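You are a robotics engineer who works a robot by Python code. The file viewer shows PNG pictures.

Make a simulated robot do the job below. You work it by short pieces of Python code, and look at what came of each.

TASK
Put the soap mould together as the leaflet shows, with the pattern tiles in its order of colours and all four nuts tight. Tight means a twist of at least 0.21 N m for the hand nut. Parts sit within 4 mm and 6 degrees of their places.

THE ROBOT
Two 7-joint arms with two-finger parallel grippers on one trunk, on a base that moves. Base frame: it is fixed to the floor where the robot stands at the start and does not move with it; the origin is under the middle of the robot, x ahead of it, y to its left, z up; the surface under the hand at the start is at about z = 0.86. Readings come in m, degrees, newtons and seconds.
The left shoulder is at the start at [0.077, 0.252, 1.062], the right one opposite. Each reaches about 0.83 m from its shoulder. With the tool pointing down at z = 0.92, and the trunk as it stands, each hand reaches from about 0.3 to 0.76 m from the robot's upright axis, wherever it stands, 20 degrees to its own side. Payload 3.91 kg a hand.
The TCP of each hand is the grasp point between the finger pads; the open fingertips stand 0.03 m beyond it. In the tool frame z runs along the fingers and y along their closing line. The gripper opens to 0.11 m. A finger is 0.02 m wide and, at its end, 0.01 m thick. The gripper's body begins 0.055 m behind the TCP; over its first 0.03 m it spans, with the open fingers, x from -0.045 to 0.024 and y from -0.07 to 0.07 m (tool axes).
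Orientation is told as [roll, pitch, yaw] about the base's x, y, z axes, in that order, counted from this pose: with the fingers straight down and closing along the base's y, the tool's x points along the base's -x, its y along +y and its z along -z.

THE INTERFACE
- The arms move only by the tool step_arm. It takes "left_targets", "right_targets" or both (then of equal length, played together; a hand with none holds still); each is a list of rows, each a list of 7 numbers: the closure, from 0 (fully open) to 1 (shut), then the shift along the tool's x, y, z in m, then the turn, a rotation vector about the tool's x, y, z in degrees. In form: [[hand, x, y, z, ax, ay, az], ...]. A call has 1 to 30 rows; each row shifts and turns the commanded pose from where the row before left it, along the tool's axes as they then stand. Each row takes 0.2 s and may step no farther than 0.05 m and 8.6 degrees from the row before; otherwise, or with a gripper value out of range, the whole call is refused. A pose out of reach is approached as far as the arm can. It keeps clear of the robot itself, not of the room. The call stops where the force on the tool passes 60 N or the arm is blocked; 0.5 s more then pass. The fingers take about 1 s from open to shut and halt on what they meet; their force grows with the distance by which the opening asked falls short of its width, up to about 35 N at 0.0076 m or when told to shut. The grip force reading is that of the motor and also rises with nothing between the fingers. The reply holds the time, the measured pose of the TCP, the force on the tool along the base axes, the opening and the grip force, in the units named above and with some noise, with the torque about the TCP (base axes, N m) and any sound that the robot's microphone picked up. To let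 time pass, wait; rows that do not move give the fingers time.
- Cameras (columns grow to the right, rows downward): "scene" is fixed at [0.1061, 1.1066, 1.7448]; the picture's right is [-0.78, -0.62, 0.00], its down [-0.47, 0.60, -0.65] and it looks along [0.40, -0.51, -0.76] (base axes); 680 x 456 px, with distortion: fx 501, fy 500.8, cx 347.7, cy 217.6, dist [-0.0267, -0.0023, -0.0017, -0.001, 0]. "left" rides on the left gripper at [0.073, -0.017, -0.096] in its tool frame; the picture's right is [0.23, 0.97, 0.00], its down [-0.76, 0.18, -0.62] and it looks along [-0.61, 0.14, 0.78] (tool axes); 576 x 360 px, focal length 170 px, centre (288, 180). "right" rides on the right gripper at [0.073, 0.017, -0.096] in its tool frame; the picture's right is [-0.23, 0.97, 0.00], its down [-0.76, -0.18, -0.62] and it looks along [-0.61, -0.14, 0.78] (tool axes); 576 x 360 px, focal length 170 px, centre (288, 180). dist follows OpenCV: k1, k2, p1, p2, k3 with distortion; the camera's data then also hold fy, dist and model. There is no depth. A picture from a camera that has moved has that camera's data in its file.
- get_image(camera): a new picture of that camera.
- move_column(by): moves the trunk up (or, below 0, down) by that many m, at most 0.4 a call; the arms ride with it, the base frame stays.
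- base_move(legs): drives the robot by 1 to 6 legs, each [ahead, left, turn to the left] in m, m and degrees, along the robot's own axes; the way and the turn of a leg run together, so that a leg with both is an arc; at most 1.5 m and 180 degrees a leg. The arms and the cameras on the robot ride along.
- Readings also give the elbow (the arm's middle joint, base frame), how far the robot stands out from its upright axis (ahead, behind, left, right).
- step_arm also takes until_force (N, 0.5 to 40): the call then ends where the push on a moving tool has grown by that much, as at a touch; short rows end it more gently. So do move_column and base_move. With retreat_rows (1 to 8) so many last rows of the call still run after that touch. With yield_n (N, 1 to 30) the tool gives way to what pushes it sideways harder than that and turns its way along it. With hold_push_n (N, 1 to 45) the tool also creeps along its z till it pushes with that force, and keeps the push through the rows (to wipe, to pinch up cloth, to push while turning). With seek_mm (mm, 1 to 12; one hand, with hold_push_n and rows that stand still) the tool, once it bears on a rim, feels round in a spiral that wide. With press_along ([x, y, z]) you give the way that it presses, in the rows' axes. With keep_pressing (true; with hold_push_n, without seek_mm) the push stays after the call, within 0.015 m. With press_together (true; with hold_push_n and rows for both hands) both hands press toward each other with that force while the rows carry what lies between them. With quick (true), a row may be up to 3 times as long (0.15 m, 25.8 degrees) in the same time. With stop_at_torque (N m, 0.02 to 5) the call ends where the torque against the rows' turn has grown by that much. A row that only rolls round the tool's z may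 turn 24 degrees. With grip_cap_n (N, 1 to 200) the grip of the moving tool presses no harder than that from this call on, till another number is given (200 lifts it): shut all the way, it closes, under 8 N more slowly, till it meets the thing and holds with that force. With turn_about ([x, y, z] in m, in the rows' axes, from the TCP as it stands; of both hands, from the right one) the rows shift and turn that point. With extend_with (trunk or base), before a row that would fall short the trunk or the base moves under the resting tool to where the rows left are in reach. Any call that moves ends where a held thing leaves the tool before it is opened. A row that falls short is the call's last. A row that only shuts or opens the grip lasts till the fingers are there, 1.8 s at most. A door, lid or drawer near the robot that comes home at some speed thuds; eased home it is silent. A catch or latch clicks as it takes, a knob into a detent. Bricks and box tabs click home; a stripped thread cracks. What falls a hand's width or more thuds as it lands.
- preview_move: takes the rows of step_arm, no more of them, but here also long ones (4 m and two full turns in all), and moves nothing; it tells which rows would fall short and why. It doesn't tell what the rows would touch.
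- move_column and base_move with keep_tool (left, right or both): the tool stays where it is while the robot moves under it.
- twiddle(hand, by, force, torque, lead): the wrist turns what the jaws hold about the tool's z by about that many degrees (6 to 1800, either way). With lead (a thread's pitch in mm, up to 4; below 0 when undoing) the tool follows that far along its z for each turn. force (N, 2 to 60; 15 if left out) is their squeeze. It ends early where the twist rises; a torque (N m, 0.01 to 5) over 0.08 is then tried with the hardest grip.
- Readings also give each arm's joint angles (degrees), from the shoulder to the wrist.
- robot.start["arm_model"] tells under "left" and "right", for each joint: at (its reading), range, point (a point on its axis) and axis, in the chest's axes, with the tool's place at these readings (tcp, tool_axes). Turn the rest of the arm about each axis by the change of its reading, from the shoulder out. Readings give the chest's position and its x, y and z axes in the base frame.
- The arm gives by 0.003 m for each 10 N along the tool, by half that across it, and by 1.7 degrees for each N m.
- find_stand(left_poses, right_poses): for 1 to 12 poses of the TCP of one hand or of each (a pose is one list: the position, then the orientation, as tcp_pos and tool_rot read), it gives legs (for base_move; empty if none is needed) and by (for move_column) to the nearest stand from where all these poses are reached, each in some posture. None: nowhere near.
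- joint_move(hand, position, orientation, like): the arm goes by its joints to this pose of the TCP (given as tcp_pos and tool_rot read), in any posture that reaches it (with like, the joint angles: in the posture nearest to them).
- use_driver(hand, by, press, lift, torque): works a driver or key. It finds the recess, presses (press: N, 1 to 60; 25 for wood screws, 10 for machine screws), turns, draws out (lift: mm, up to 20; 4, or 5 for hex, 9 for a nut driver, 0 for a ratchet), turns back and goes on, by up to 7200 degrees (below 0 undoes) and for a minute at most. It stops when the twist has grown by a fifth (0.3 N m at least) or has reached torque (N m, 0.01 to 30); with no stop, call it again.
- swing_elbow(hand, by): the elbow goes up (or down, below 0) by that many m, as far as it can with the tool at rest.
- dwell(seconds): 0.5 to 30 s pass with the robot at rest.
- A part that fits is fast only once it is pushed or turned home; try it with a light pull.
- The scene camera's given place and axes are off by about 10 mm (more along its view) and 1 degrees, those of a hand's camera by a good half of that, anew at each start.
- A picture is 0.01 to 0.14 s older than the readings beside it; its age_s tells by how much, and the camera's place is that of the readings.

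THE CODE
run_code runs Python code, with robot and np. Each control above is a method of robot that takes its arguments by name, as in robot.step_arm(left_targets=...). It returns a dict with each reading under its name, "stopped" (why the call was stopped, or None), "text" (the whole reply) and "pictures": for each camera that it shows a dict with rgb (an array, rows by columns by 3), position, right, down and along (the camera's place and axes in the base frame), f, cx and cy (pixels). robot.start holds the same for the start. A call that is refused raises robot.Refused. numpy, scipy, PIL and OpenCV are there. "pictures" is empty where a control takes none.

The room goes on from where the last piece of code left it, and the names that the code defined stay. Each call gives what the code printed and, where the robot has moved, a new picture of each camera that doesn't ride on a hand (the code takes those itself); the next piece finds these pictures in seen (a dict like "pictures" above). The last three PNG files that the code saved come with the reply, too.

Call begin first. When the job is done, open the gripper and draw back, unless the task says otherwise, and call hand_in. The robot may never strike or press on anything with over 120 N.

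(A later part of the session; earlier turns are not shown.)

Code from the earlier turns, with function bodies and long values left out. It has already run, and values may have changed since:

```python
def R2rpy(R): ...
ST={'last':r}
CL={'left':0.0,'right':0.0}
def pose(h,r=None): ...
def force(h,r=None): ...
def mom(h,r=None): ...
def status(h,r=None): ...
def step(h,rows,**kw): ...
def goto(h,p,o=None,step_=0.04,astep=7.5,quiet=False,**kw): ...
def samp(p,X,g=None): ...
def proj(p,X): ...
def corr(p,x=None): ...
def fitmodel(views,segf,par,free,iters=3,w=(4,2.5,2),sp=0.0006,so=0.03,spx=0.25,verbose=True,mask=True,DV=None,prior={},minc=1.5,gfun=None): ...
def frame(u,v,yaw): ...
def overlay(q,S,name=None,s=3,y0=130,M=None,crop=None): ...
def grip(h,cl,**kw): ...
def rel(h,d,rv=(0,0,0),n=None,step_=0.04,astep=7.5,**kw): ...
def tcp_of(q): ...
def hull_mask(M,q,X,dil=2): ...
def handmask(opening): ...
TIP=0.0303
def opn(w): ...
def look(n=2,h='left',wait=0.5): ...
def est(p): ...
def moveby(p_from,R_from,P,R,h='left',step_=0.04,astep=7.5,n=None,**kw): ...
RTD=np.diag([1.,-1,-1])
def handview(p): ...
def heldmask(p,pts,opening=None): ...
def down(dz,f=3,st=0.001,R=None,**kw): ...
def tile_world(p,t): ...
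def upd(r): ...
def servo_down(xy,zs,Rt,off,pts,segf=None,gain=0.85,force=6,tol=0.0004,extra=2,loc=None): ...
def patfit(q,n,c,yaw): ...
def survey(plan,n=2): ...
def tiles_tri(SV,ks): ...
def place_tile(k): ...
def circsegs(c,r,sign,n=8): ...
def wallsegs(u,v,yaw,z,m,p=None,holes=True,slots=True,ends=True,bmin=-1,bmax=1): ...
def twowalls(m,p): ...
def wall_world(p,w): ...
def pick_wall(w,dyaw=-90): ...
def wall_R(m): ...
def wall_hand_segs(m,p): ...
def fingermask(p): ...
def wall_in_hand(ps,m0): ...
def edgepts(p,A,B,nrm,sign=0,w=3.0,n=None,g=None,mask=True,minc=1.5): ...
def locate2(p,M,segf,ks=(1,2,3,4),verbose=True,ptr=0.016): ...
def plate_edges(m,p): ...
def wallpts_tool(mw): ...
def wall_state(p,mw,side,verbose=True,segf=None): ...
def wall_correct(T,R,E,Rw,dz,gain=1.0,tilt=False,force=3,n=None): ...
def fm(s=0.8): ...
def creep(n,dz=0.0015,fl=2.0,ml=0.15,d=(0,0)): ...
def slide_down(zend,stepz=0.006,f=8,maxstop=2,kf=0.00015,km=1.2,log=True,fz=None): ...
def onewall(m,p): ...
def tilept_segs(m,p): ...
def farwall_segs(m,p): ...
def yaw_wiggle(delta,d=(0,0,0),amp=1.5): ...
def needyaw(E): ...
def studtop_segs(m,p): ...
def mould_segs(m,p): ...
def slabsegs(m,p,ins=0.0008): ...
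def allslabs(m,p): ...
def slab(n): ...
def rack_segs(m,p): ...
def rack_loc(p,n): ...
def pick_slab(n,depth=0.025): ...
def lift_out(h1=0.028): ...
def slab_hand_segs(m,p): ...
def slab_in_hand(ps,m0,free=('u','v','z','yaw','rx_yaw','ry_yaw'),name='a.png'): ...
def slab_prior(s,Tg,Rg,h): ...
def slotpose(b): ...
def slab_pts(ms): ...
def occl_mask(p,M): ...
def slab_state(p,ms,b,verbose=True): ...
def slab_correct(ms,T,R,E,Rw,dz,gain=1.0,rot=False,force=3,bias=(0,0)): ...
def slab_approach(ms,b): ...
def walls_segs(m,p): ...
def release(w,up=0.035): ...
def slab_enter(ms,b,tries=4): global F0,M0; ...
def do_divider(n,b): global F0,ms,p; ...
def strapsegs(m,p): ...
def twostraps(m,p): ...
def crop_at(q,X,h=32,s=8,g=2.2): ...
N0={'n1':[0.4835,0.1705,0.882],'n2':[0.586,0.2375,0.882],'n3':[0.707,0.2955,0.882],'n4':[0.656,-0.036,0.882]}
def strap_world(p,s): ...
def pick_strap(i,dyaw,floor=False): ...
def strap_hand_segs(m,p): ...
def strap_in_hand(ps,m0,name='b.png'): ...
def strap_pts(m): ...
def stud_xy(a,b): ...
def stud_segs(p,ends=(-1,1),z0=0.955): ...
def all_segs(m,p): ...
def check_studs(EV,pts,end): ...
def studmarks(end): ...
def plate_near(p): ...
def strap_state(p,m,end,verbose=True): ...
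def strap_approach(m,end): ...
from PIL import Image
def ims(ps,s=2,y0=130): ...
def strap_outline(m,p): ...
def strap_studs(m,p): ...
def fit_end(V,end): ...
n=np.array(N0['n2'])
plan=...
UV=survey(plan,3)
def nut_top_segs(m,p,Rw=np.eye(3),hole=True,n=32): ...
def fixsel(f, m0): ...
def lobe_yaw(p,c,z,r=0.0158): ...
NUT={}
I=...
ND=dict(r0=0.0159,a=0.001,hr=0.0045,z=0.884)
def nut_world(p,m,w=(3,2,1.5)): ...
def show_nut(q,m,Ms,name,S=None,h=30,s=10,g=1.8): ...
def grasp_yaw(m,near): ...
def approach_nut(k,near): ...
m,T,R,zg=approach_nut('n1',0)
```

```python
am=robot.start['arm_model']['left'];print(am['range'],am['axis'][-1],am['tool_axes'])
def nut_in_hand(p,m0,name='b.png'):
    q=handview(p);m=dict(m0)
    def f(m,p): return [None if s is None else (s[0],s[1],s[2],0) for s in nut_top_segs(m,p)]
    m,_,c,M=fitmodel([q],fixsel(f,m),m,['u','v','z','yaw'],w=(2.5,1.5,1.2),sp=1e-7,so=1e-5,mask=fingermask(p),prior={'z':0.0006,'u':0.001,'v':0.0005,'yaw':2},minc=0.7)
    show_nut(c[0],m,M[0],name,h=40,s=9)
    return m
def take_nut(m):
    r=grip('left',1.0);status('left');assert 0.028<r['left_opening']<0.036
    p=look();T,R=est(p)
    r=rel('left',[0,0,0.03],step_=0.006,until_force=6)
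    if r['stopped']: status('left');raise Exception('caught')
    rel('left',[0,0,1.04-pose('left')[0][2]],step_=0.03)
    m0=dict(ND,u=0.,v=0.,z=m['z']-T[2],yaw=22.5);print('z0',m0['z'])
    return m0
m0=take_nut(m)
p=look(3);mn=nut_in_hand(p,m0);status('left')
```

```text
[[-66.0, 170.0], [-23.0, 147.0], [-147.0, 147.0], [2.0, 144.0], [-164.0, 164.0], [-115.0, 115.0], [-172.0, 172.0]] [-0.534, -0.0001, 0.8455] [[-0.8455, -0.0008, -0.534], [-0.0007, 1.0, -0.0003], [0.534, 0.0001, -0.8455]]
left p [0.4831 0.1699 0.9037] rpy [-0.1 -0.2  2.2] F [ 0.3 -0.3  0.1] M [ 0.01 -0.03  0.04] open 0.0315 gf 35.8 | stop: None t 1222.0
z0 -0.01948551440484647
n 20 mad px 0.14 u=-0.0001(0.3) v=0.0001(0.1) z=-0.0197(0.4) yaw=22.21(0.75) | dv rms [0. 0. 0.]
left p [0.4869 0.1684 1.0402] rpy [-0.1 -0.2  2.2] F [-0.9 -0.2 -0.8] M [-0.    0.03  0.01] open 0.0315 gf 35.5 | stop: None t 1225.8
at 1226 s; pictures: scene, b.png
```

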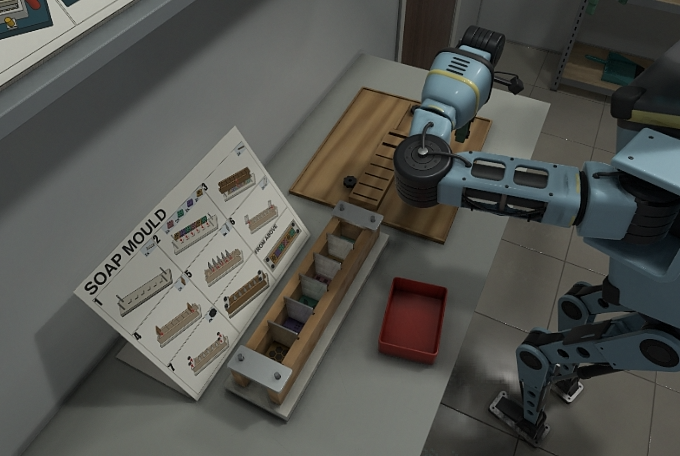

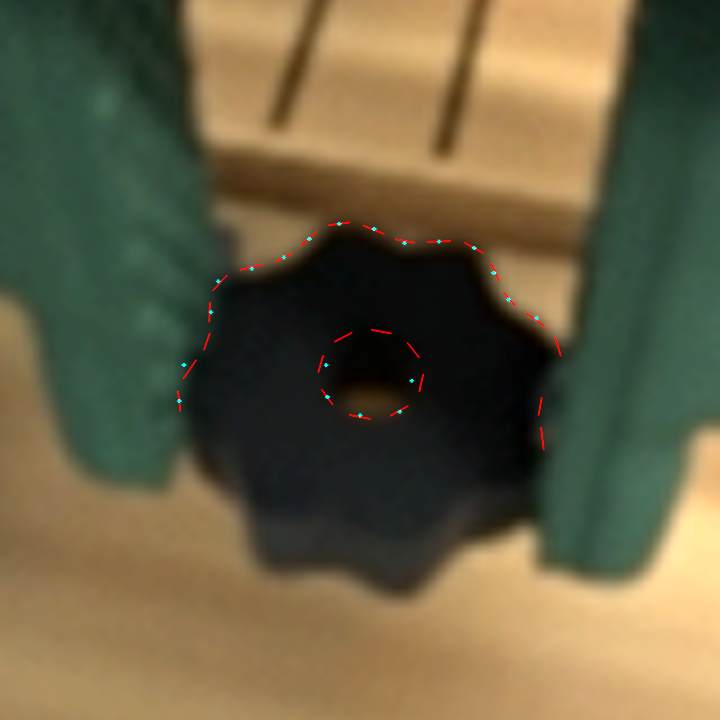

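```python
ENDS={-1:dict(u=0.6184,v=0.4429,z=0.9546,yaw=-0.54),1:dict(u=0.6238,v=0.8164,z=0.9551,yaw=-0.51)}
def stud_at(a,end):
    e=ENDS[end];F,R=frame(e['u'],e['v'],-0.75);return F(a*0.036,0,0.968)
ONSTUD={}
NH=0.016
def nut_pts(m):
    th=np.arange(16)*np.pi/8
    X=np.array([[m['u']+0.0175*np.cos(t),m['v']+0.0175*np.sin(t),z] for t in th for z in(m['z'],m['z']-NH)])
    return (RTD.T@X.T).T
def loc_end(p,end,m=None,verbose=True):
    M=occl_mask(p,heldmask(p,None if m is None else nut_pts(m)));q0=corr(p)
    for (a,e),zt in ONSTUD.items():
        c=stud_at(a,e);X=np.array([[c[0]+0.018*np.cos(t),c[1]+0.018*np.sin(t),z] for t in np.arange(16)*np.pi/8 for z in(0.955,zt)])
        if e==end: hull_mask(M,q0,X,2)
    return locate2(p,M,lambda _,q:strap_outline(ENDS[end],q),ks=(),verbose=verbose)
def nut_state(p,m,a,end):
    T,R,q,Ms=loc_end(p,end,m)
    B=T+R@RTD@np.array([m['u'],m['v'],m['z']-NH]);E=stud_at(a,end)-B
    print('need mm',np.round(E*1e3,2),'rpy',np.round(R2rpy(R),2),'j7',ST['last']['left_joint angles'][6])
    return T,R,q,Ms,E
def nut_approach(m,a,end,yaw):
    c=stud_at(a,end);hz=NH-m['z']
    goto('left',[c[0],c[1],1.05],[0,0,yaw],quiet=True)
    goto('left',[c[0],c[1],c[2]+0.015+hz],[0,0,yaw],step_=0.01,quiet=True)
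    p=look();T,R,q,Ms,E=nut_state(p,m,a,end)
    for i,zt in enumerate([0.008,0.004,0.002]):
        g=1.0 if i==0 else 0.7
        tilt=np.degrees(np.arccos(-R[2,2]))
        r=moveby(T,R,T+np.r_[E[:2]*g,E[2]+zt],[0,0,yaw] if (i==0 and tilt>0.4) else R,step_=0.004,until_force=3)
        p=look();T,R,q,Ms,E=nut_state(p,m,a,end)
        if r['stopped']: status('left');break
    overlay(q,strap_outline(ENDS[end],q),'a.png',s=4,M=Ms,crop=(150,130,450,360))
    return p,T,R,q,Ms,E
goto('left',[0.55,0.33,1.06],[0,0,40],quiet=True)
p,T,R,q,Ms,E=nut_approach(mn,-1,-1,80)
print(ST['last']['text'])
```

```text
loc e 13 p [] shift [-0.1  0.1 -1.1] [-0.    0.01  0.  ] need mm [  0.87  -1.03 -14.41] rpy [ 0.08  0.03 79.77] j7 133.3
  loc e 12 p [] shift [-0.2 -0.1 -0.4] [-0.    0.01 -0.  ] need mm [ 0.65 -0.46 -7.75] rpy [ 0.13  0.02 79.82] j7 133.3
  loc e 12 p [] shift [-0.6 -0.1 -0.9] [-0.01  0.02  0.  ] need mm [ 0.62 -0.43 -4.28] rpy [ 0.12  0.06 79.8 ] j7 133.3
  loc e 12 p [] shift [ 0.3 -0.2 -0.5] [-0.01 -0.   -0.01] need mm [-0.13 -0.56 -2.93] rpy [ 0.1   0.02 79.75] j7 133.1
clock: 1234.2
left_tcp_pos: [0.4745, 0.5583, 1.0072]
left_tool_rot: [0.1, 0.0, 92.2]
left_contact_force: [0.2, 0.5, 0.4]
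left_mean force: [-0.1, -0.05, -0.46]
left_moment: [0.02, 0.02, 0.0]
left_opening: 0.0315
left_grasp_force: 34.7
left_joint angles: [95.4, 74.7, -71.2, 107.7, 87.5, -95.1, 133.1]
left_elbow: [0.2224, 0.7385, 1.1707]
right_tcp_pos: [0.3436, -0.2792, 1.1484]
right_tool_rot: [-0.2, -0.1, -23.9]
right_contact_force: [-0.3, 0.3, -0.3]
right_mean force: [0.07, -0.13, -0.21]
right_moment: [0.0, 0.0, 0.02]
right_opening: 0.1101
right_grasp_force: 0.2
right_joint angles: [131.0, 71.2, -89.7, 103.0, 101.1, -107.5, 48.6]
right_elbow: [0.0652, -0.3777, 1.2383]
trunk travel left (down, up): [-0.45, 0.065]
robot x, y, heading: [-0.022, 0.2025, -8.6]
stands out: [0.495, 0.28, 0.635, 0.623]
chest position: [0.007, 0.1971, 1.1994]
chest axes: [[0.9252, -0.1415, -0.352], [0.1512, 0.9885, 0.0], [0.3479, -0.0532, 0.936]]
stops so far: 1
at 1234 s; pictures: scene, a.png
```

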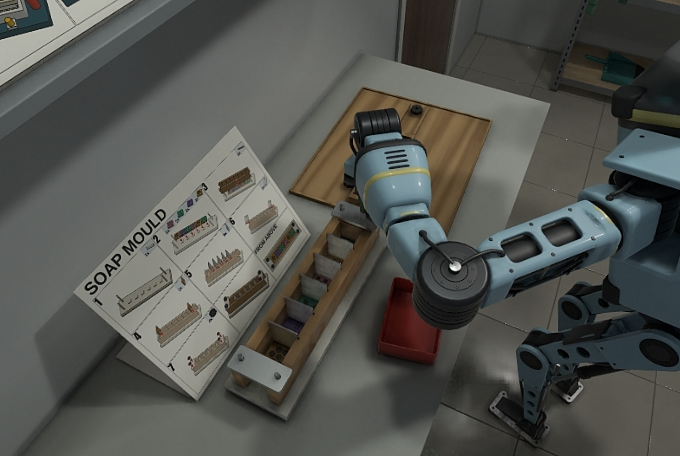

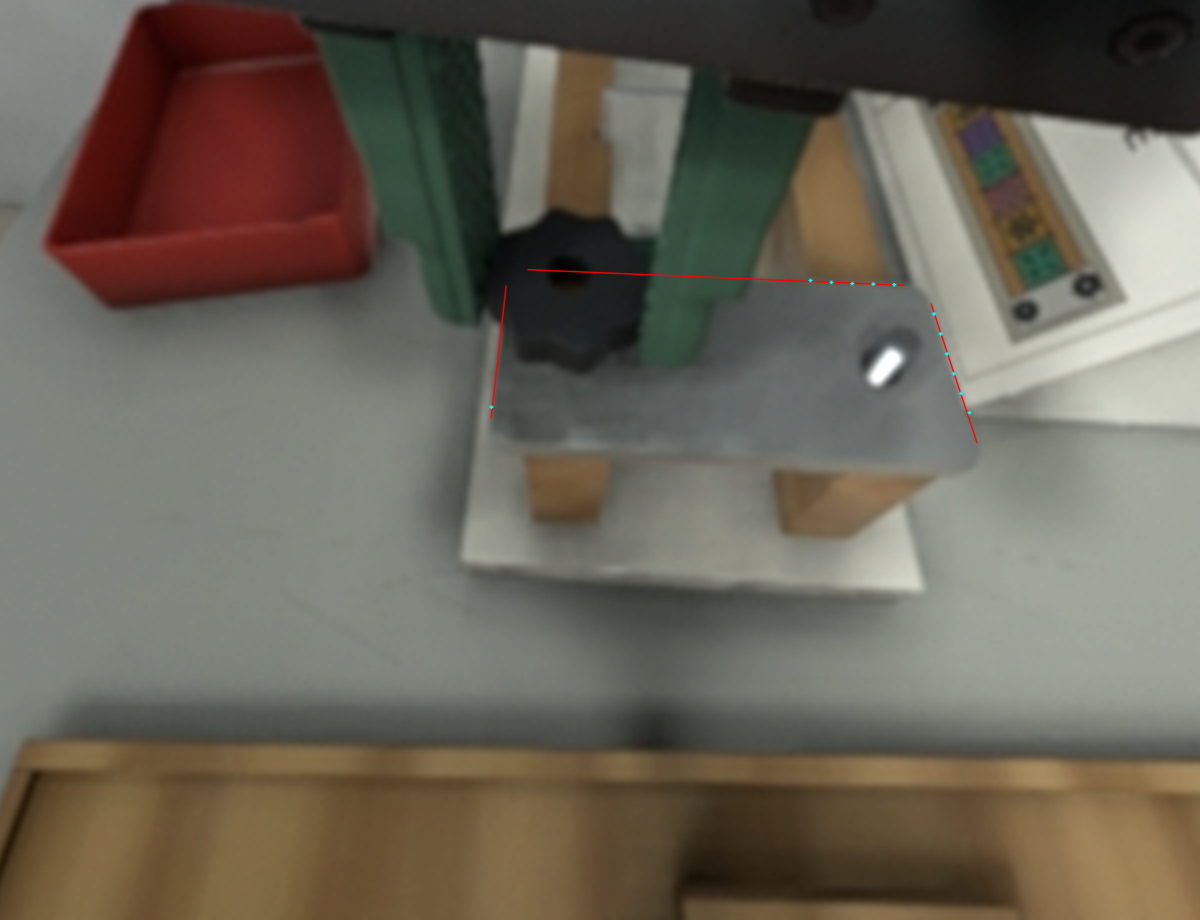

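```python
r=moveby(T,R,T+np.r_[E[:2],-0.001],R,step_=0.002,until_force=3)
p=look();T,R,q,Ms,E=nut_state(p,mn,-1,-1)
F0,M0=fm(1.0);print(F0,M0)
r=down(0.010,3,0.001);status('left')
F,Mm=fm(0.6);print(F-F0,Mm-M0)
p=look();T,R,q,Ms,E=nut_state(p,mn,-1,-1)
overlay(q,strap_outline(ENDS[-1],q),'a.png',s=4,M=Ms,crop=(150,130,450,360));None
```

```text
loc e 11 p [] shift [ 0.2 -0.9 -0.3] [-0.01 -0.   -0.01] need mm [ 0.74  1.15 -2.31] rpy [ 0.05  0.01 79.79] j7 133.4
[-0.8672 -0.2189 -0.7   ] [0.0412 0.0012 0.01  ]
left p [0.5827 0.4426 0.9976] rpy [ 0.1  0.  79.8] F [-0.4  0.2 -0.4] M [-0.01  0.01  0.02] open 0.0315 gf 34.8 | stop: None t 1238.8
[1.3299 1.8577 0.6   ] [-0.0553 -0.0186  0.01  ]
  loc e 12 p [] shift [-0.2 -0.2 -0.3] [-0.01  0.01 -0.  ] need mm [0.47 0.77 6.9 ] rpy [ 0.09  0.02 79.78] j7 133.2
at 1240 s; pictures: scene, a.png
```

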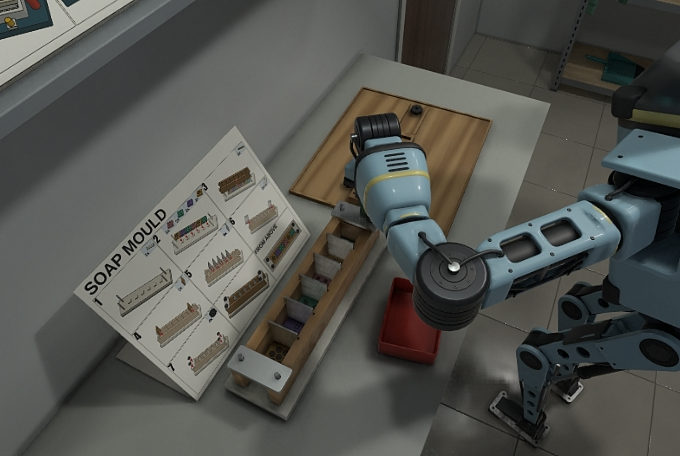

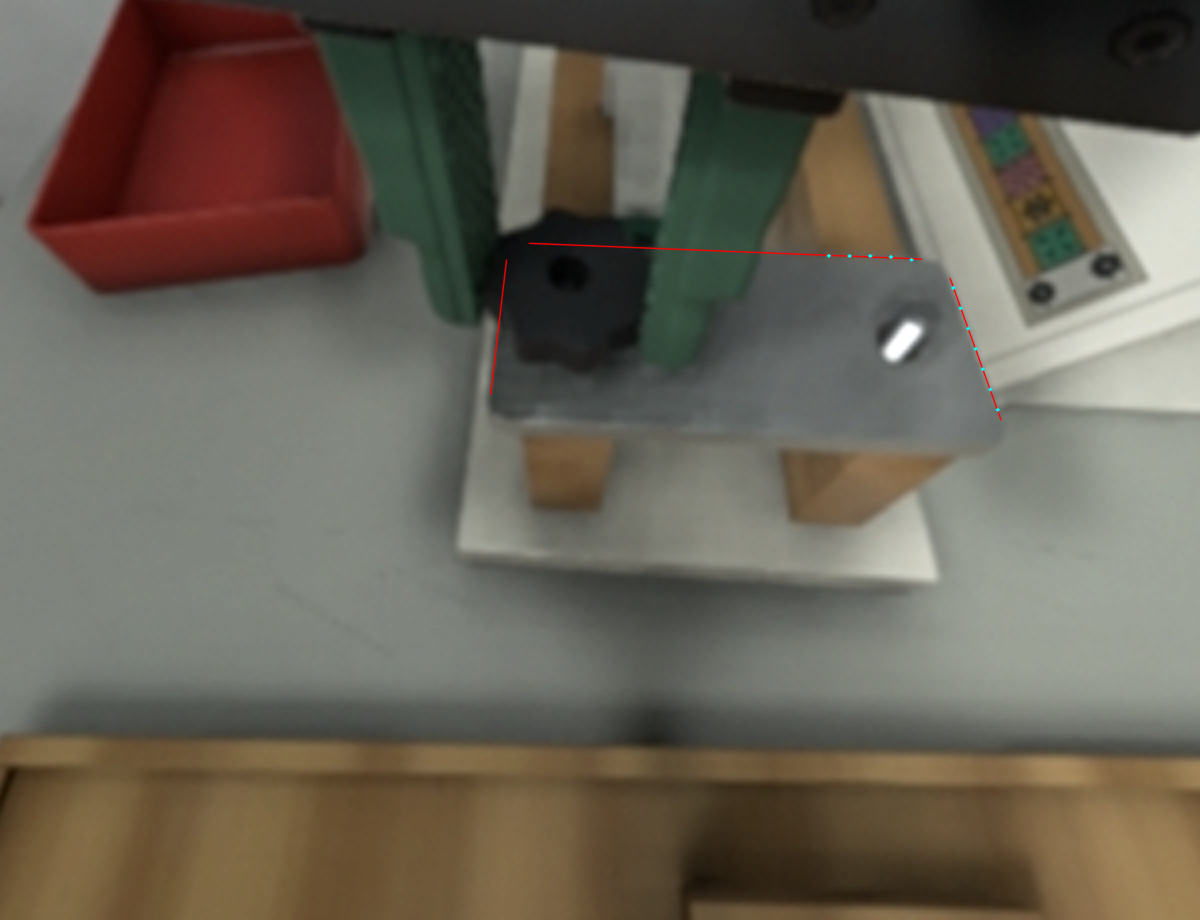

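```python
r=rel('left',[0.0003,0.0004,-0.006],step_=0.001,until_force=3);status('left')
F,Mm=fm(0.8);print(F-F0,Mm-M0)
p=look();T,R,q,Ms,E=nut_state(p,mn,-1,-1)
mn2=nut_in_hand(p,mn)
```

```text
left p [0.5829 0.4428 0.9958] rpy [ 0.1  0.  79.8] F [ 0.   0.1 -0.2] M [ 0.   -0.03  0.02] open 0.0315 gf 34.6 | stop: stopped in row 4 (left hand): the force on the tool changed by as much as was asked; the commanded pose now lies on the row's line, as far along as the tool got t 1241.2
[0.9102 0.4142 0.2   ] [-0.0346 -0.0641  0.    ]
  loc e 12 p [] shift [-0.2 -0.1 -0.2] [-0.    0.01  0.  ] need mm [-0.18  0.02  8.07] rpy [ 0.11  0.04 79.75] j7 133.1
n 20 mad px 0.16 u=-0.0002(0.3) v=0.0001(0.1) z=-0.0198(0.5) yaw=23.73(0.87) | dv rms [0. 0. 0.]
at 1243 s; pictures: scene, b.png
```

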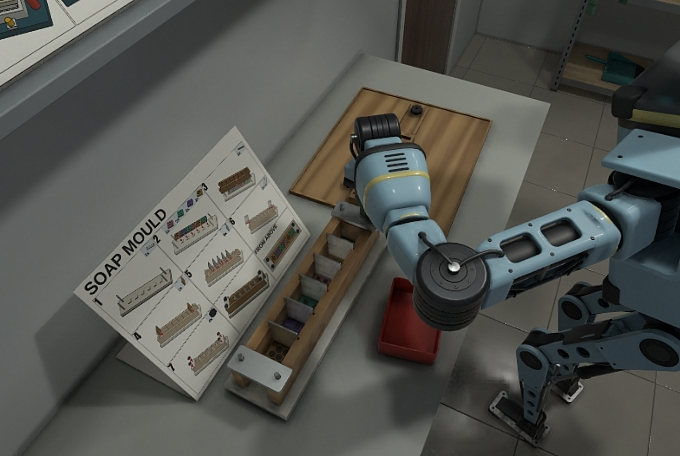

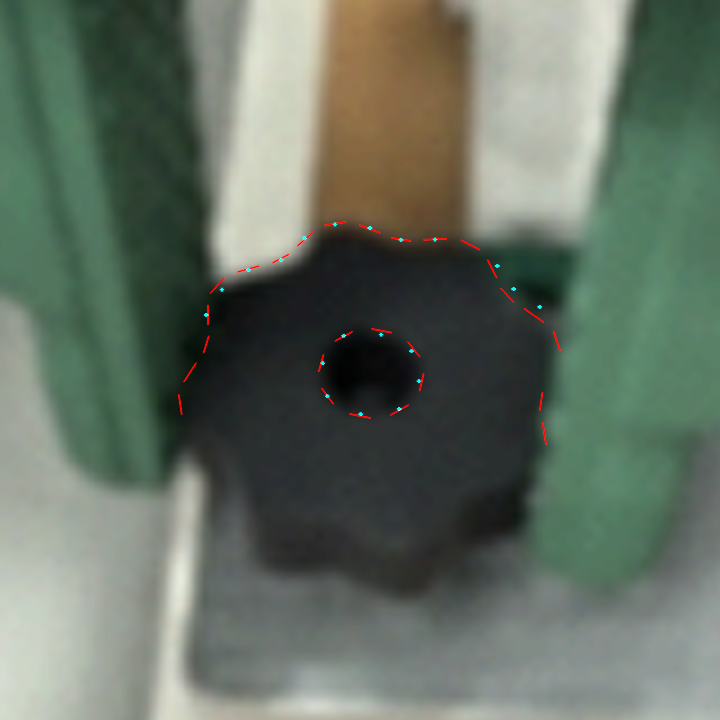

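```python
def roll(deg,per=12,**kw):
    n=int(np.ceil(abs(deg)/per));rows=[[CL['left'],0,0,0,0,0,deg/n]]*n
    return step('left',rows,**kw)
r=step('left',[[1.0,0,0,0,0,0,0]]*4,hold_push_n=3);status('left')
for i in range(4):
    r=roll(60,hold_push_n=3,stop_at_torque=0.15);status('left')
    if r['stopped']: break
print(ST['last']['left_joint angles'])
p=look();T,R,q,Ms,E=nut_state(p,mn,-1,-1)
overlay(q,strap_outline(ENDS[-1],q),'a.png',s=4,M=Ms,crop=(150,130,450,360));None
```

```text
left p [0.5829 0.4428 0.9958] rpy [ 0.1  0.  79.8] F [-0.6  1.1  2.7] M [-0.03  0.02  0.02] open 0.0315 gf 35.0 | stop: None t 1243.5
left p [0.5825 0.4429 0.9956] rpy [ 0.   0.  20.1] F [-0.9  2.7  3. ] M [-0.   -0.02  0.06] open 0.0315 gf 35.4 | stop: None t 1245.0
left p [0.5834 0.4437 0.9962] rpy [ -0.1   0.  -39.9] F [-1.6  1.9  1.6] M [0.02 0.02 0.03] open 0.0315 gf 34.7 | stop: None t 1246.5
left p [0.5837 0.4439 0.996 ] rpy [   0.     0.1 -100. ] F [1.7 2.9 3.3] M [0.03 0.04 0.  ] open 0.0315 gf 34.9 | stop: None t 1247.9
left p [0.5839 0.4438 0.9955] rpy [  -0.3    0.3 -160.1] F [1.7 2.  2. ] M [-0.02  0.01  0.05] open 0.0315 gf 34.9 | stop: None t 1249.4
[87.7, 73.9, -64.1, 107.6, 85.0, -95.6, -106.9]
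  loc e 27 p [] shift [ 0.3 -0.2  0.1] [-0.01 -0.01  0.01] need mm [-0.89 -0.77  8.43] rpy [  -0.1     0.2  -160.29] j7 -107.1
at 1250 s; pictures: scene, a.png
```

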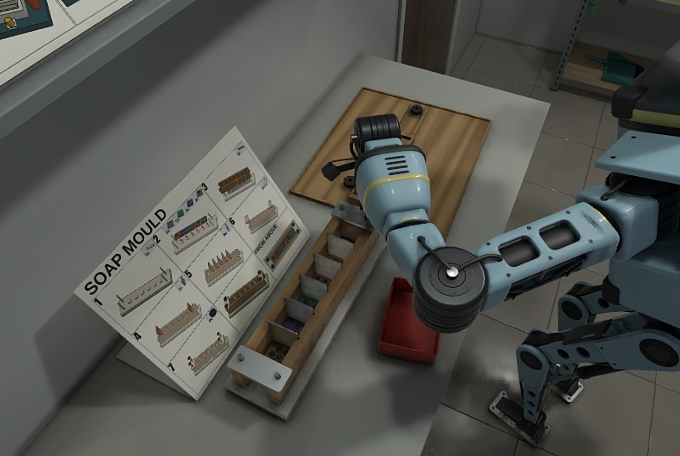

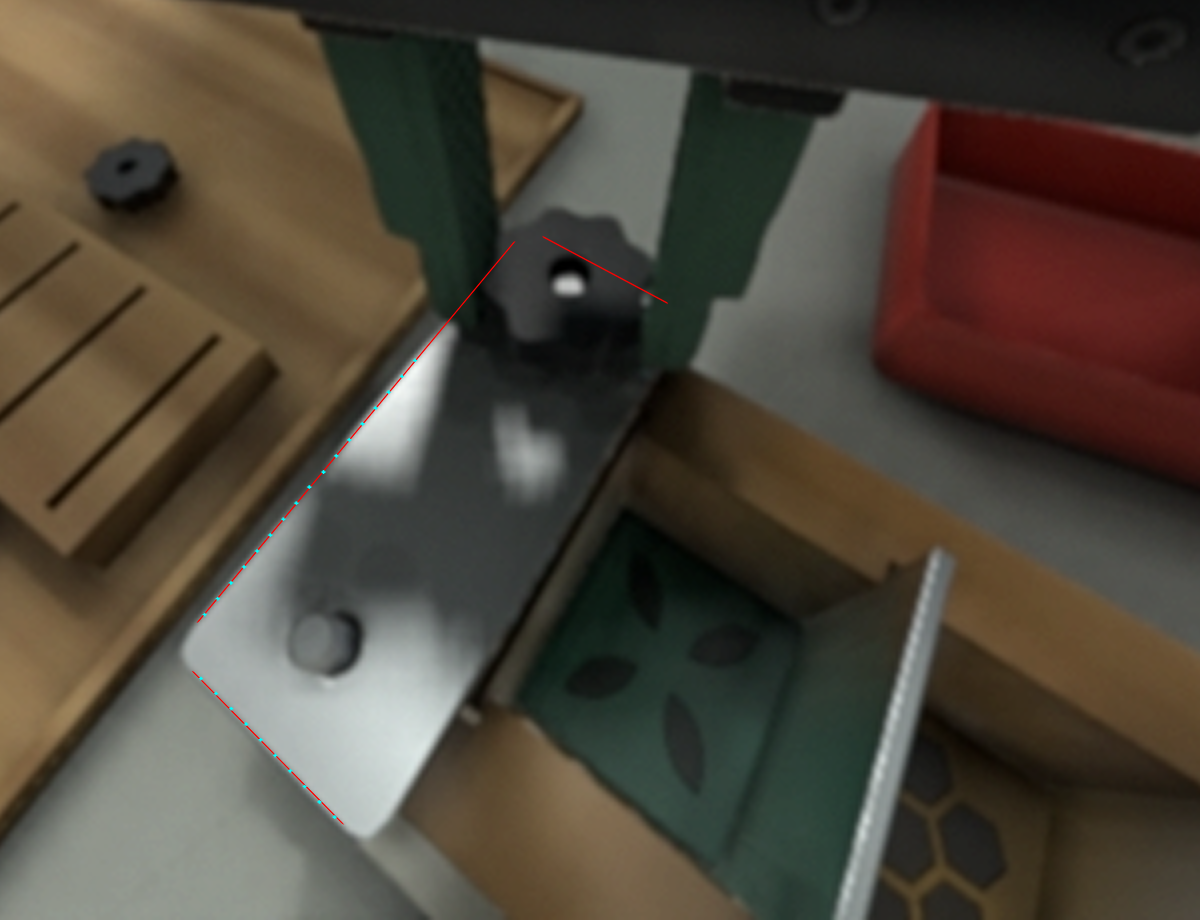

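```python
def nut_on_stud(p,end,a,yaw0,z0):
    # camera placed by the strap, nut fitted with its axis on the stud
    c=stud_at(a,end);ONSTUD[(a,end)]=z0
    T,R,q,Ms=loc_end(p,end,None,verbose=False);q=dict(q);q.pop('hand',None);q.pop('raw',None)
    m=dict(ND,u=c[0],v=c[1],z=z0,yaw=yaw0)
    def f(m,p): return [None if s is None else (s[0],s[1],s[2],0) for s in nut_top_segs(m,p)]
    m,_,_,Mm=fitmodel([q],fixsel(f,m),m,['u','v','z','yaw'],w=(3,2,1.2),sp=1e-7,so=1e-5,mask=handmask(p['open']),verbose=False,minc=0.7,prior=dict(yaw=3,u=0.0005,v=0.0005,z=0.0007))
    return m,T,R,q,Mm[0]
def back_stroke(deg=225):
    grip('left',opn(0.045));r=roll(-deg,per=22.5,until_force=None) if False else roll(-deg,per=22.5)
    return r
y_rel=R2rpy(pose('left')[1])[2]
back_stroke(225);status('left')
p=look();m,T,R,q,Ms=nut_on_stud(p,-1,-1,y_rel+22.5,T[2]+mn['z'])
print({k:round(float(m[k]),4) for k in('u','v','z','yaw')},'T-nut mm',np.round((T-[m['u'],m['v'],m['z']])*1e3,2),np.round(R2rpy(R),2),grasp_yaw(m,65),len(Ms))
show_nut(q,m,Ms,'a.png',h=45,s=9);None
```

```text
left p [0.5843 0.4433 0.9937] rpy [ 0.2  0.1 65.1] F [-0.1 -0.1  0.2] M [-0.05  0.    0.02] open 0.0457 gf 0.2 | stop: None t 1253.4
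{'u': 0.5828, 'v': 0.4432, 'z': 0.9752, 'yaw': -136.9481} T-nut mm [ 0.42 -0.17 18.23] [ 0.19  0.02 64.89] 65.55194169113511 20
at 1254 s; pictures: scene, a.png
```

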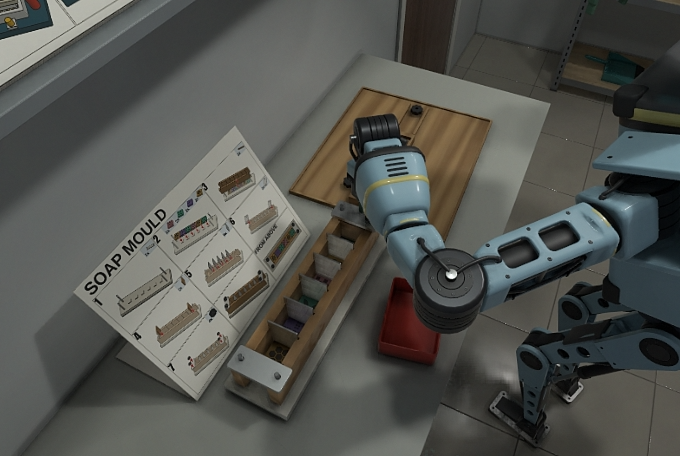

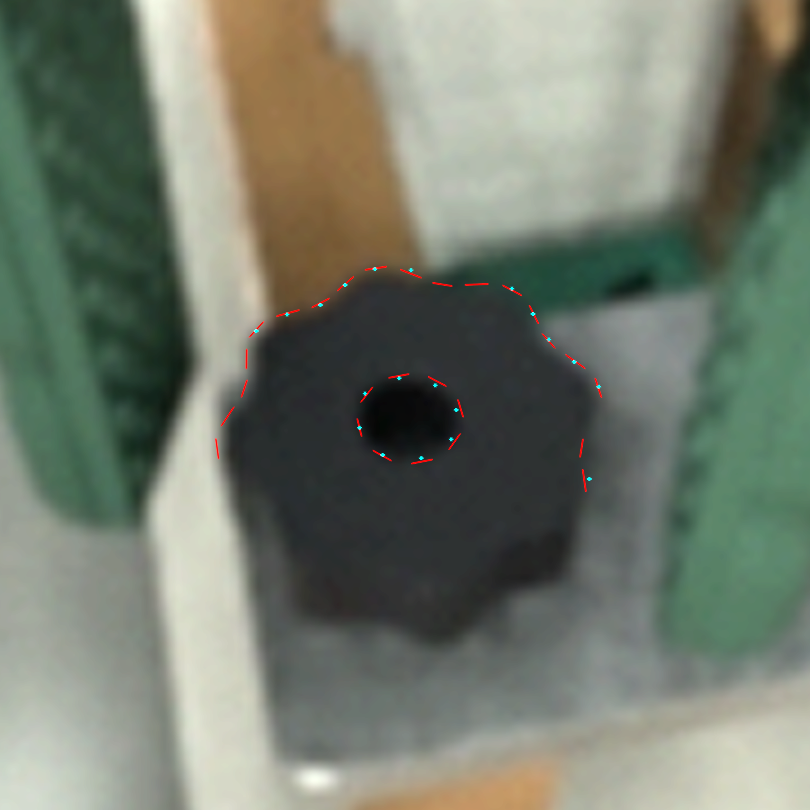

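```python
def centre_on(m,T,R,near,a,end,zoff=0.0203):
    c=stud_at(a,end);tgt=np.r_[(c[:2]+[m['u'],m['v']])/2,m['z']+zoff]
    tilt=np.degrees(np.arccos(-R[2,2]));gy=grasp_yaw(m,near)
    Rt=[0,0,gy] if (tilt>0.5 or abs(gy-R2rpy(R)[2])>1.5) else R
    return moveby(T,R,tgt,Rt,step_=0.003,until_force=4)
def stroke(m,T,R,a,end,deg=225,near=65,tq=0.12,push=2.5):
    r=centre_on(m,T,R,near,a,end)
    if r['stopped']: status('left');raise Exception('touch')
    r=grip('left',1.0);F,Mm=fm(0.5);print('  grip',r['left_opening'],'F',np.round(F,1),'M',np.round(Mm,2),'z %.4f'%pose('left')[0][2])
    y0=R2rpy(pose('left')[1])[2]
    r=roll(deg,per=12,hold_push_n=push,stop_at_torque=tq);status('left')
    y1=R2rpy(pose('left')[1])[2]
    return r,(y0-y1)%360 if (y0-y1)%360<350 else (y0-y1),y1
def regrip_look(a,end,near=65):
    y1=R2rpy(pose('left')[1])[2];z=pose('left')[0][2]-0.0203
    grip('left',opn(0.045))
    y=y1+45*np.round((near-y1)/45)
    if abs(y-y1)>1: roll(-(y-y1),per=22.5)
    p=look();m,T,R,q,Ms=nut_on_stud(p,end,a,y1+22.5,z)
    print({k:round(float(m[k]),4) for k in('u','v','z')},'T-nut mm',np.round((T-[m['u'],m['v'],m['z']])*1e3,2),np.round(R2rpy(R),2),round(grasp_yaw(m,near),1),len(Ms))
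    show_nut(q,m,Ms,'a.png',h=45,s=9)
    return m,T,R
TURN={(-1,-1):240}
for i in range(3):
    r,d,y1=stroke(m,T,R,-1,-1);TURN[(-1,-1)]+=d
    if r['stopped']: break
    m,T,R=regrip_look(-1,-1)
print(TURN)
```

```text
grip 0.0316 F [ 0.3  0.3 -0.1] M [0.01 0.05 0.01] z 0.9965
left p [0.5841 0.4439 0.9955] rpy [   0.     0.2 -160.4] F [3.2 2.2 0.8] M [-0.04 -0.07  0.04] open 0.0315 gf 34.4 | stop: None t 1259.8
{'u': 0.5823, 'v': 0.4428, 'z': 0.9748} T-nut mm [-0.39 -1.05 20.71] [ 0.25  0.03 64.6 ] 65.9 21
  grip 0.0315 F [-0.1  0.1 -0.5] M [ 0.01 -0.   -0.01] z 0.9943
left p [0.5849 0.443  0.9945] rpy [   0.1    0.1 -160.4] F [-0.5  0.3  1.7] M [0.01 0.02 0.01] open 0.0315 gf 35.1 | stop: None t 1269.5
{'u': 0.5828, 'v': 0.4427, 'z': 0.9735} T-nut mm [-0.43  0.55 18.14] [ 0.04  0.01 64.81] 65.5 23
  grip 0.0319 F [-2.4  1.1  0. ] M [ 0.04  0.08 -0.02] z 0.9955
left p [0.5827 0.4431 0.994 ] rpy [   0.     0.1 -160.5] F [-1.5  3.2  2. ] M [-0.04 -0.01  0.03] open 0.0315 gf 34.7 | stop: None t 1278.9
{'u': 0.5828, 'v': 0.4428, 'z': 0.973} T-nut mm [ 0.6  -0.2  19.47] [ 0.3  -0.01 64.85] 65.8 20
{(-1, -1): np.float64(915.4000000000001)}
at 1282 s; pictures: scene, a.png
```

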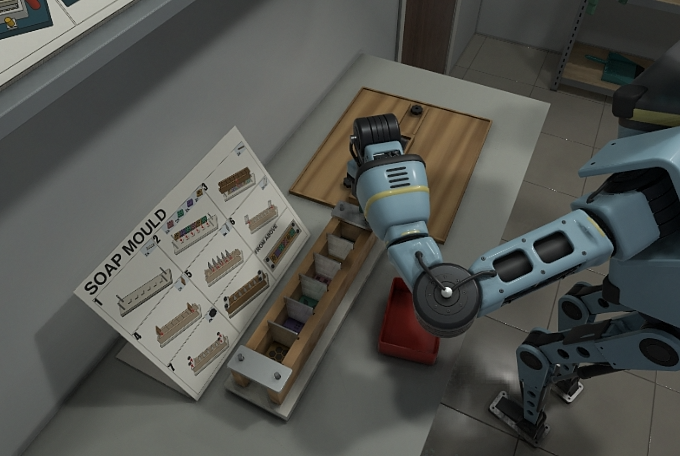

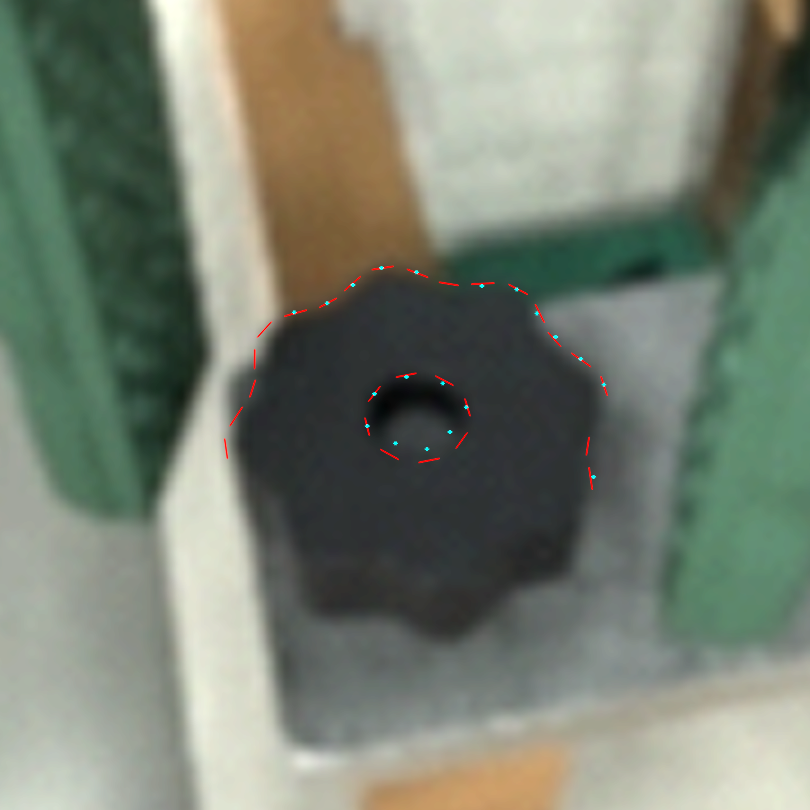

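```python
for i in range(5):
    r,d,y1=stroke(m,T,R,-1,-1);TURN[(-1,-1)]+=d
    if r['stopped']: break
    m,T,R=regrip_look(-1,-1)
print(TURN);print(ST['last']['text'])
print(fm(0.8))
```

```text
grip 0.0313 F [-1.1 -0.1  0. ] M [ 0.02  0.03 -0.01] z 0.9947
left p [0.5825 0.4443 0.9934] rpy [  0.1   0.1 -98.5] F [0.6 0.4 0.3] M [ 0.02 -0.07 -0.12] open 0.0313 gf 35.4 | stop: stopped in row 15 (left hand): the torque grew by the amount asked; the commanded pose is now the measured one t 1287.6
{(-1, -1): np.float64(1078.8000000000002)}
clock: 1287.6
left_tcp_pos: [0.4735, 0.559, 0.9934]
left_tool_rot: [0.1, 0.1, -86.1]
left_contact_force: [0.5, 0.5, 0.3]
left_moment: [0.03, -0.06, -0.12]
left_opening: 0.0313
left_grasp_force: 35.4
left_joint angles: [68.7, 69.5, -40.6, 107.7, 79.6, -102.9, -46.5]
left_elbow: [0.2224, 0.729, 1.1198]
right_tcp_pos: [0.3436, -0.2792, 1.1485]
right_tool_rot: [0.0, 0.0, -23.7]
right_contact_force: [0.1, -0.2, -0.5]
right_moment: [0.01, 0.0, 0.0]
right_opening: 0.1101
right_grasp_force: 0.1
right_joint angles: [130.8, 71.1, -89.9, 103.0, 101.0, -107.3, 48.6]
right_elbow: [0.0677, -0.3758, 1.2396]
left joints allow a turn about the tool's z of: [120.0, -220.0]
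trunk travel left (down, up): [-0.451, 0.063]
robot x, y, heading: [-0.022, 0.2025, -8.6]
stands out: [0.496, 0.28, 0.632, 0.623]
chest position: [0.0054, 0.1976, 1.2002]
chest axes: [[0.9261, -0.1417, -0.3496], [0.1512, 0.9885, 0.0], [0.3456, -0.0528, 0.9369]]
stops so far: 1
stopped in row 15 (left hand): the torque grew by the amount asked; the commanded pose is now the measured one
(array([0.1621, 0.2715, 0.7   ]), array([-0.0195,  0.0043, -0.08  ]))
at 1288 s; pictures: scene
```

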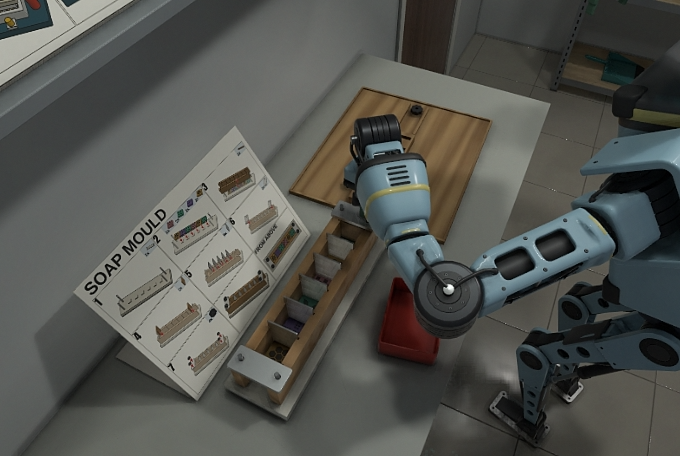

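```python
def mz(n=4):
    v=[]
    for i in range(n):
        upd(robot.dwell(seconds=0.5));v.append(mom('left')[2])
    return np.mean(v)
for i in range(14):
    r=roll(1.5,per=1.5);m1=mom('left')[2];t=mz(2);print('yaw %.1f'%R2rpy(pose('left')[1])[2],'Mz %.2f then %.3f'%(m1,t),np.round(force('left'),1),ST['last']['left_opening'])
    if t>0.2: break
```

```text
yaw -99.8 Mz 0.17 then 0.065 [ 0.9 -0.8 -0.1] 0.0313
yaw -101.2 Mz 0.17 then 0.080 [-0.7 -0.2 -0.2] 0.0313
yaw -102.8 Mz 0.15 then 0.095 [-1.2 -0.2  0.5] 0.0313
yaw -104.2 Mz 0.14 then 0.050 [-0.4  0.4  0.2] 0.0313
yaw -105.6 Mz 0.14 then 0.080 [0.8 0.3 0.3] 0.0313
yaw -107.2 Mz 0.19 then 0.130 [ 0.1 -0.1 -0.3] 0.0313
yaw -108.5 Mz 0.16 then 0.080 [ 0.2 -0.4 -1. ] 0.0313
yaw -110.2 Mz 0.18 then 0.120 [-0.3 -0.4  1.1] 0.0313
yaw -111.6 Mz 0.13 then 0.100 [ 0.6 -0.2 -0.1] 0.0313
yaw -113.1 Mz 0.17 then 0.110 [-0.7  0.1  0.4] 0.0313
yaw -114.6 Mz 0.17 then 0.125 [-0.3 -0.  -0.1] 0.0313
yaw -116.2 Mz 0.17 then 0.130 [-0.2  0.5 -0.4] 0.0313
yaw -117.6 Mz 0.16 then 0.095 [-0.4  0.8 -0.6] 0.0313
yaw -119.3 Mz 0.20 then 0.085 [1.9 1.  0.2] 0.0313
at 1308 s; pictures: scene
```

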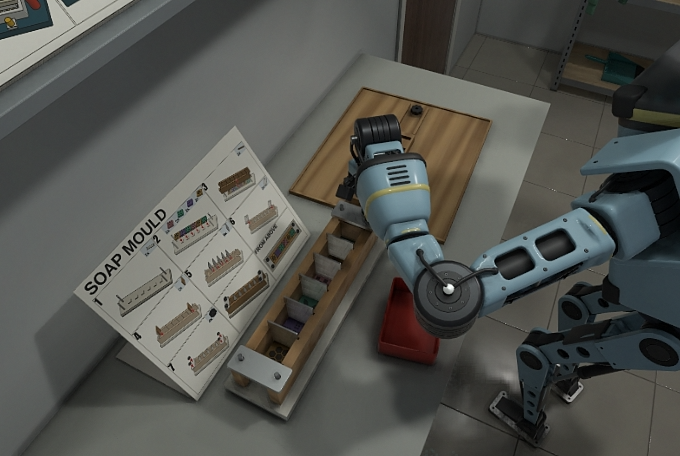

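```python
ONSTUD.pop((-1,-1),None)
p=look(3);T,R,q,Ms,E=nut_state(p,mn,-1,-1)
overlay(q,strap_outline(ENDS[-1],q)+walls_segs(None,q),'a.png',s=4,M=Ms,crop=(130,130,470,360))
mn2=nut_in_hand(p,mn)
```

```text
loc e 17 p [] shift [ 0.3 -0.2  0.3] [-0.01 -0.01  0.  ] need mm [-0.55 -0.48 10.54] rpy [   0.17    0.15 -119.36] j7 -67.2
n 18 mad px 0.16 u=0.0002(0.3) v=0.0006(0.1) z=-0.0209(0.5) yaw=23.16(0.76) | dv rms [0. 0. 0.]
at 1309 s; pictures: scene, a.png, b.png
```

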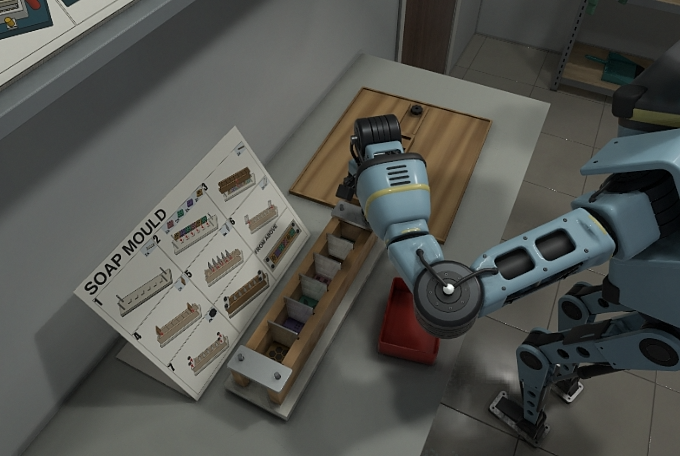

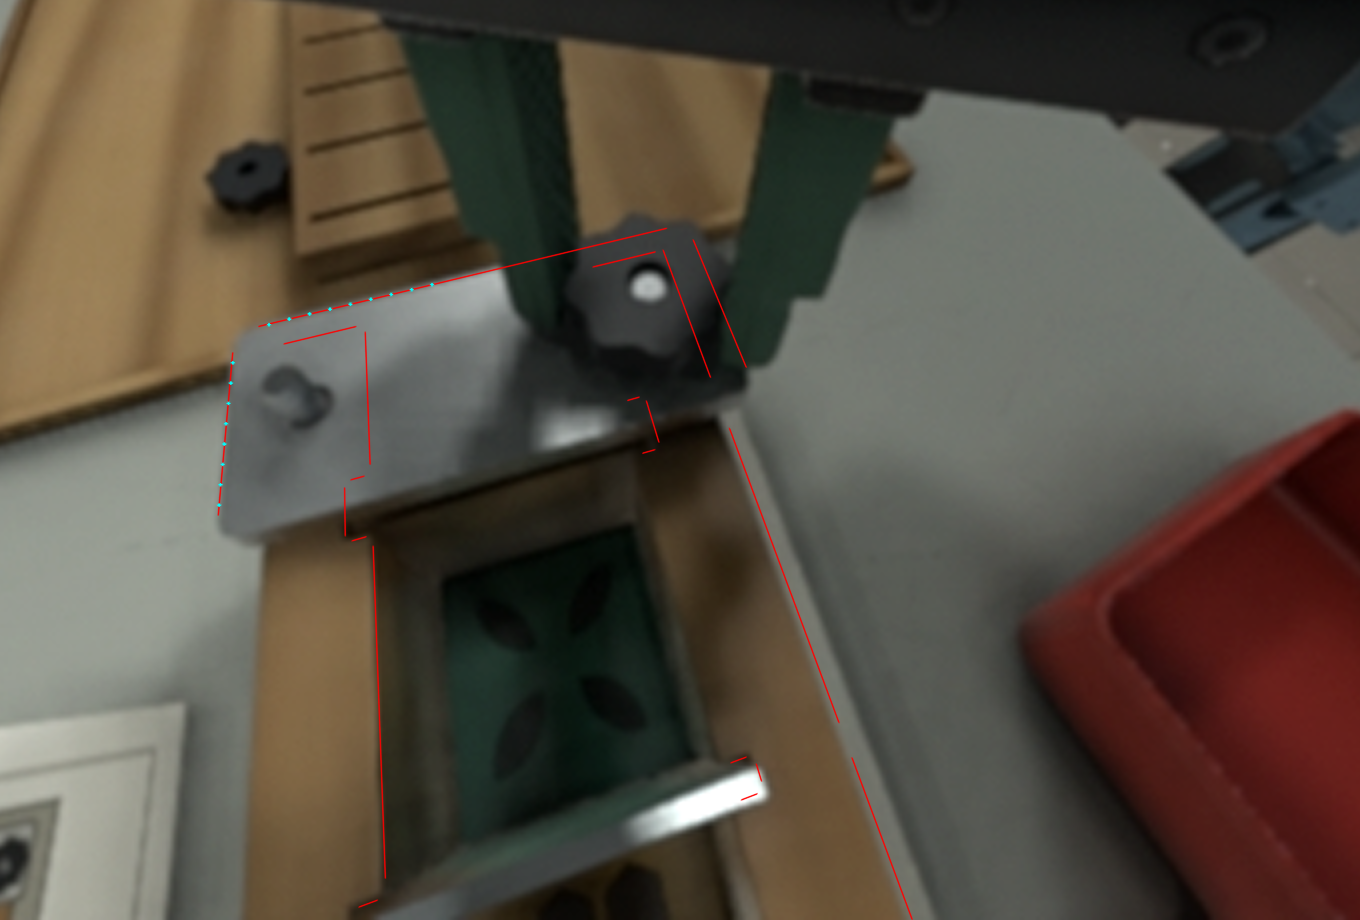

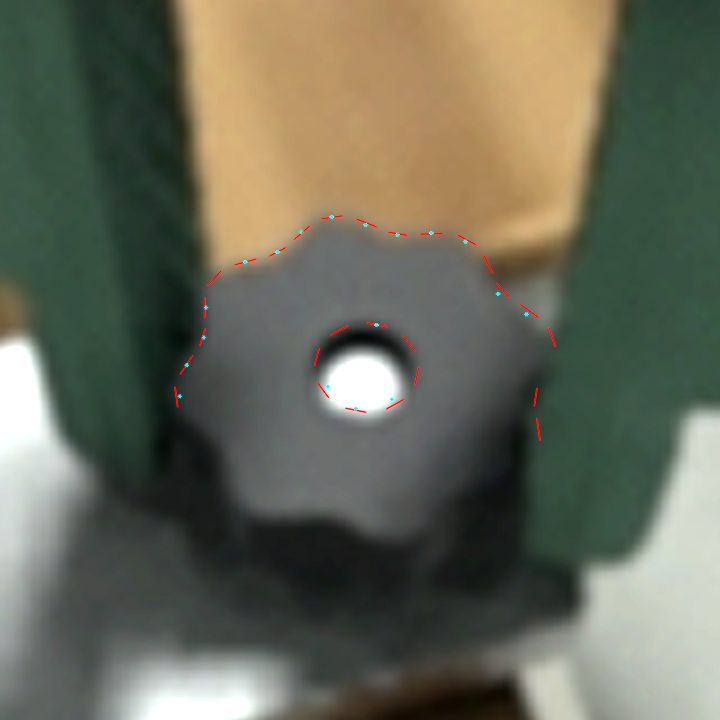

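```python
for i in range(16):
    r=roll(4,per=2,stop_at_torque=0.45);m1=mom('left')[2];print('yaw %.1f'%R2rpy(pose('left')[1])[2],'z %.4f'%pose('left')[0][2],'Mz %.2f'%(m1),np.round(force('left'),1),ST['last']['left_opening'],r['stopped'])
    if m1>0.29 or r['stopped']: break
```

```text
yaw -122.9 z 0.9933 Mz 0.16 [ 0.2 -0.1  0.4] 0.0312 None
yaw -126.9 z 0.9933 Mz 0.17 [-1.3  0.5  0.3] 0.0312 None
yaw -131.0 z 0.9933 Mz 0.20 [ 1.9 -2.8  0.8] 0.0311 None
yaw -135.1 z 0.9933 Mz 0.20 [ 0.7 -1.4 -0.6] 0.0311 None
yaw -138.9 z 0.9933 Mz 0.19 [-0.8 -0.9  1.3] 0.0311 None
yaw -143.1 z 0.9933 Mz 0.28 [ 0.5 -0.   0.4] 0.0311 None
yaw -146.8 z 0.9933 Mz 0.31 [ 2.2  0.1 -0.7] 0.0311 None
at 1313 s; pictures: scene
```

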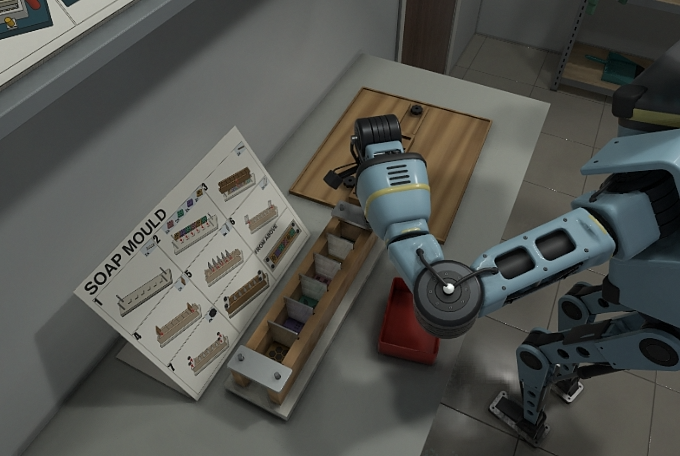

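```python
for i in range(6):
    r=roll(2,per=1,stop_at_torque=0.45);m1=mom('left')[2];t=mz(2);print('yaw %.1f'%R2rpy(pose('left')[1])[2],'Mz %.2f then %.3f'%(m1,t),np.round(force('left'),1),ST['last']['left_opening'],r['stopped'])
    if m1>0.36 or r['stopped']: break
p=look(3);T,R,q,Ms,E=nut_state(p,mn,-1,-1);mn2=nut_in_hand(p,mn)
overlay(q,strap_outline(ENDS[-1],q)+walls_segs(None,q),'a.png',s=4,M=Ms,crop=(130,130,470,360));None
```

```text
yaw -149.2 Mz 0.24 then 0.155 [-0.2 -0.7 -0.1] 0.031 None
yaw -151.3 Mz 0.28 then 0.175 [ 0.4 -0.4 -0.7] 0.031 None
yaw -153.0 Mz 0.27 then 0.150 [-0.2 -0.5  0.7] 0.031 None
yaw -155.0 Mz 0.28 then 0.155 [-0.2  0.2  0.1] 0.031 None
yaw -157.2 Mz 0.30 then 0.130 [ 0.6 -1.1 -0.5] 0.031 None
yaw -159.2 Mz 0.36 then 0.175 [-0.1  0.  -0.6] 0.031 None
  loc e 27 p [] shift [0.9 0.1 0.1] [-0.   -0.01  0.04] need mm [-0.79 -0.63 10.43] rpy [   0.14    0.31 -159.23] j7 -107.0
n 19 mad px 0.21 u=0.0005(0.3) v=0.0005(0.1) z=-0.0210(0.5) yaw=27.44(0.79) | dv rms [0. 0. 0.]
at 1324 s; pictures: scene, b.png, a.png
```

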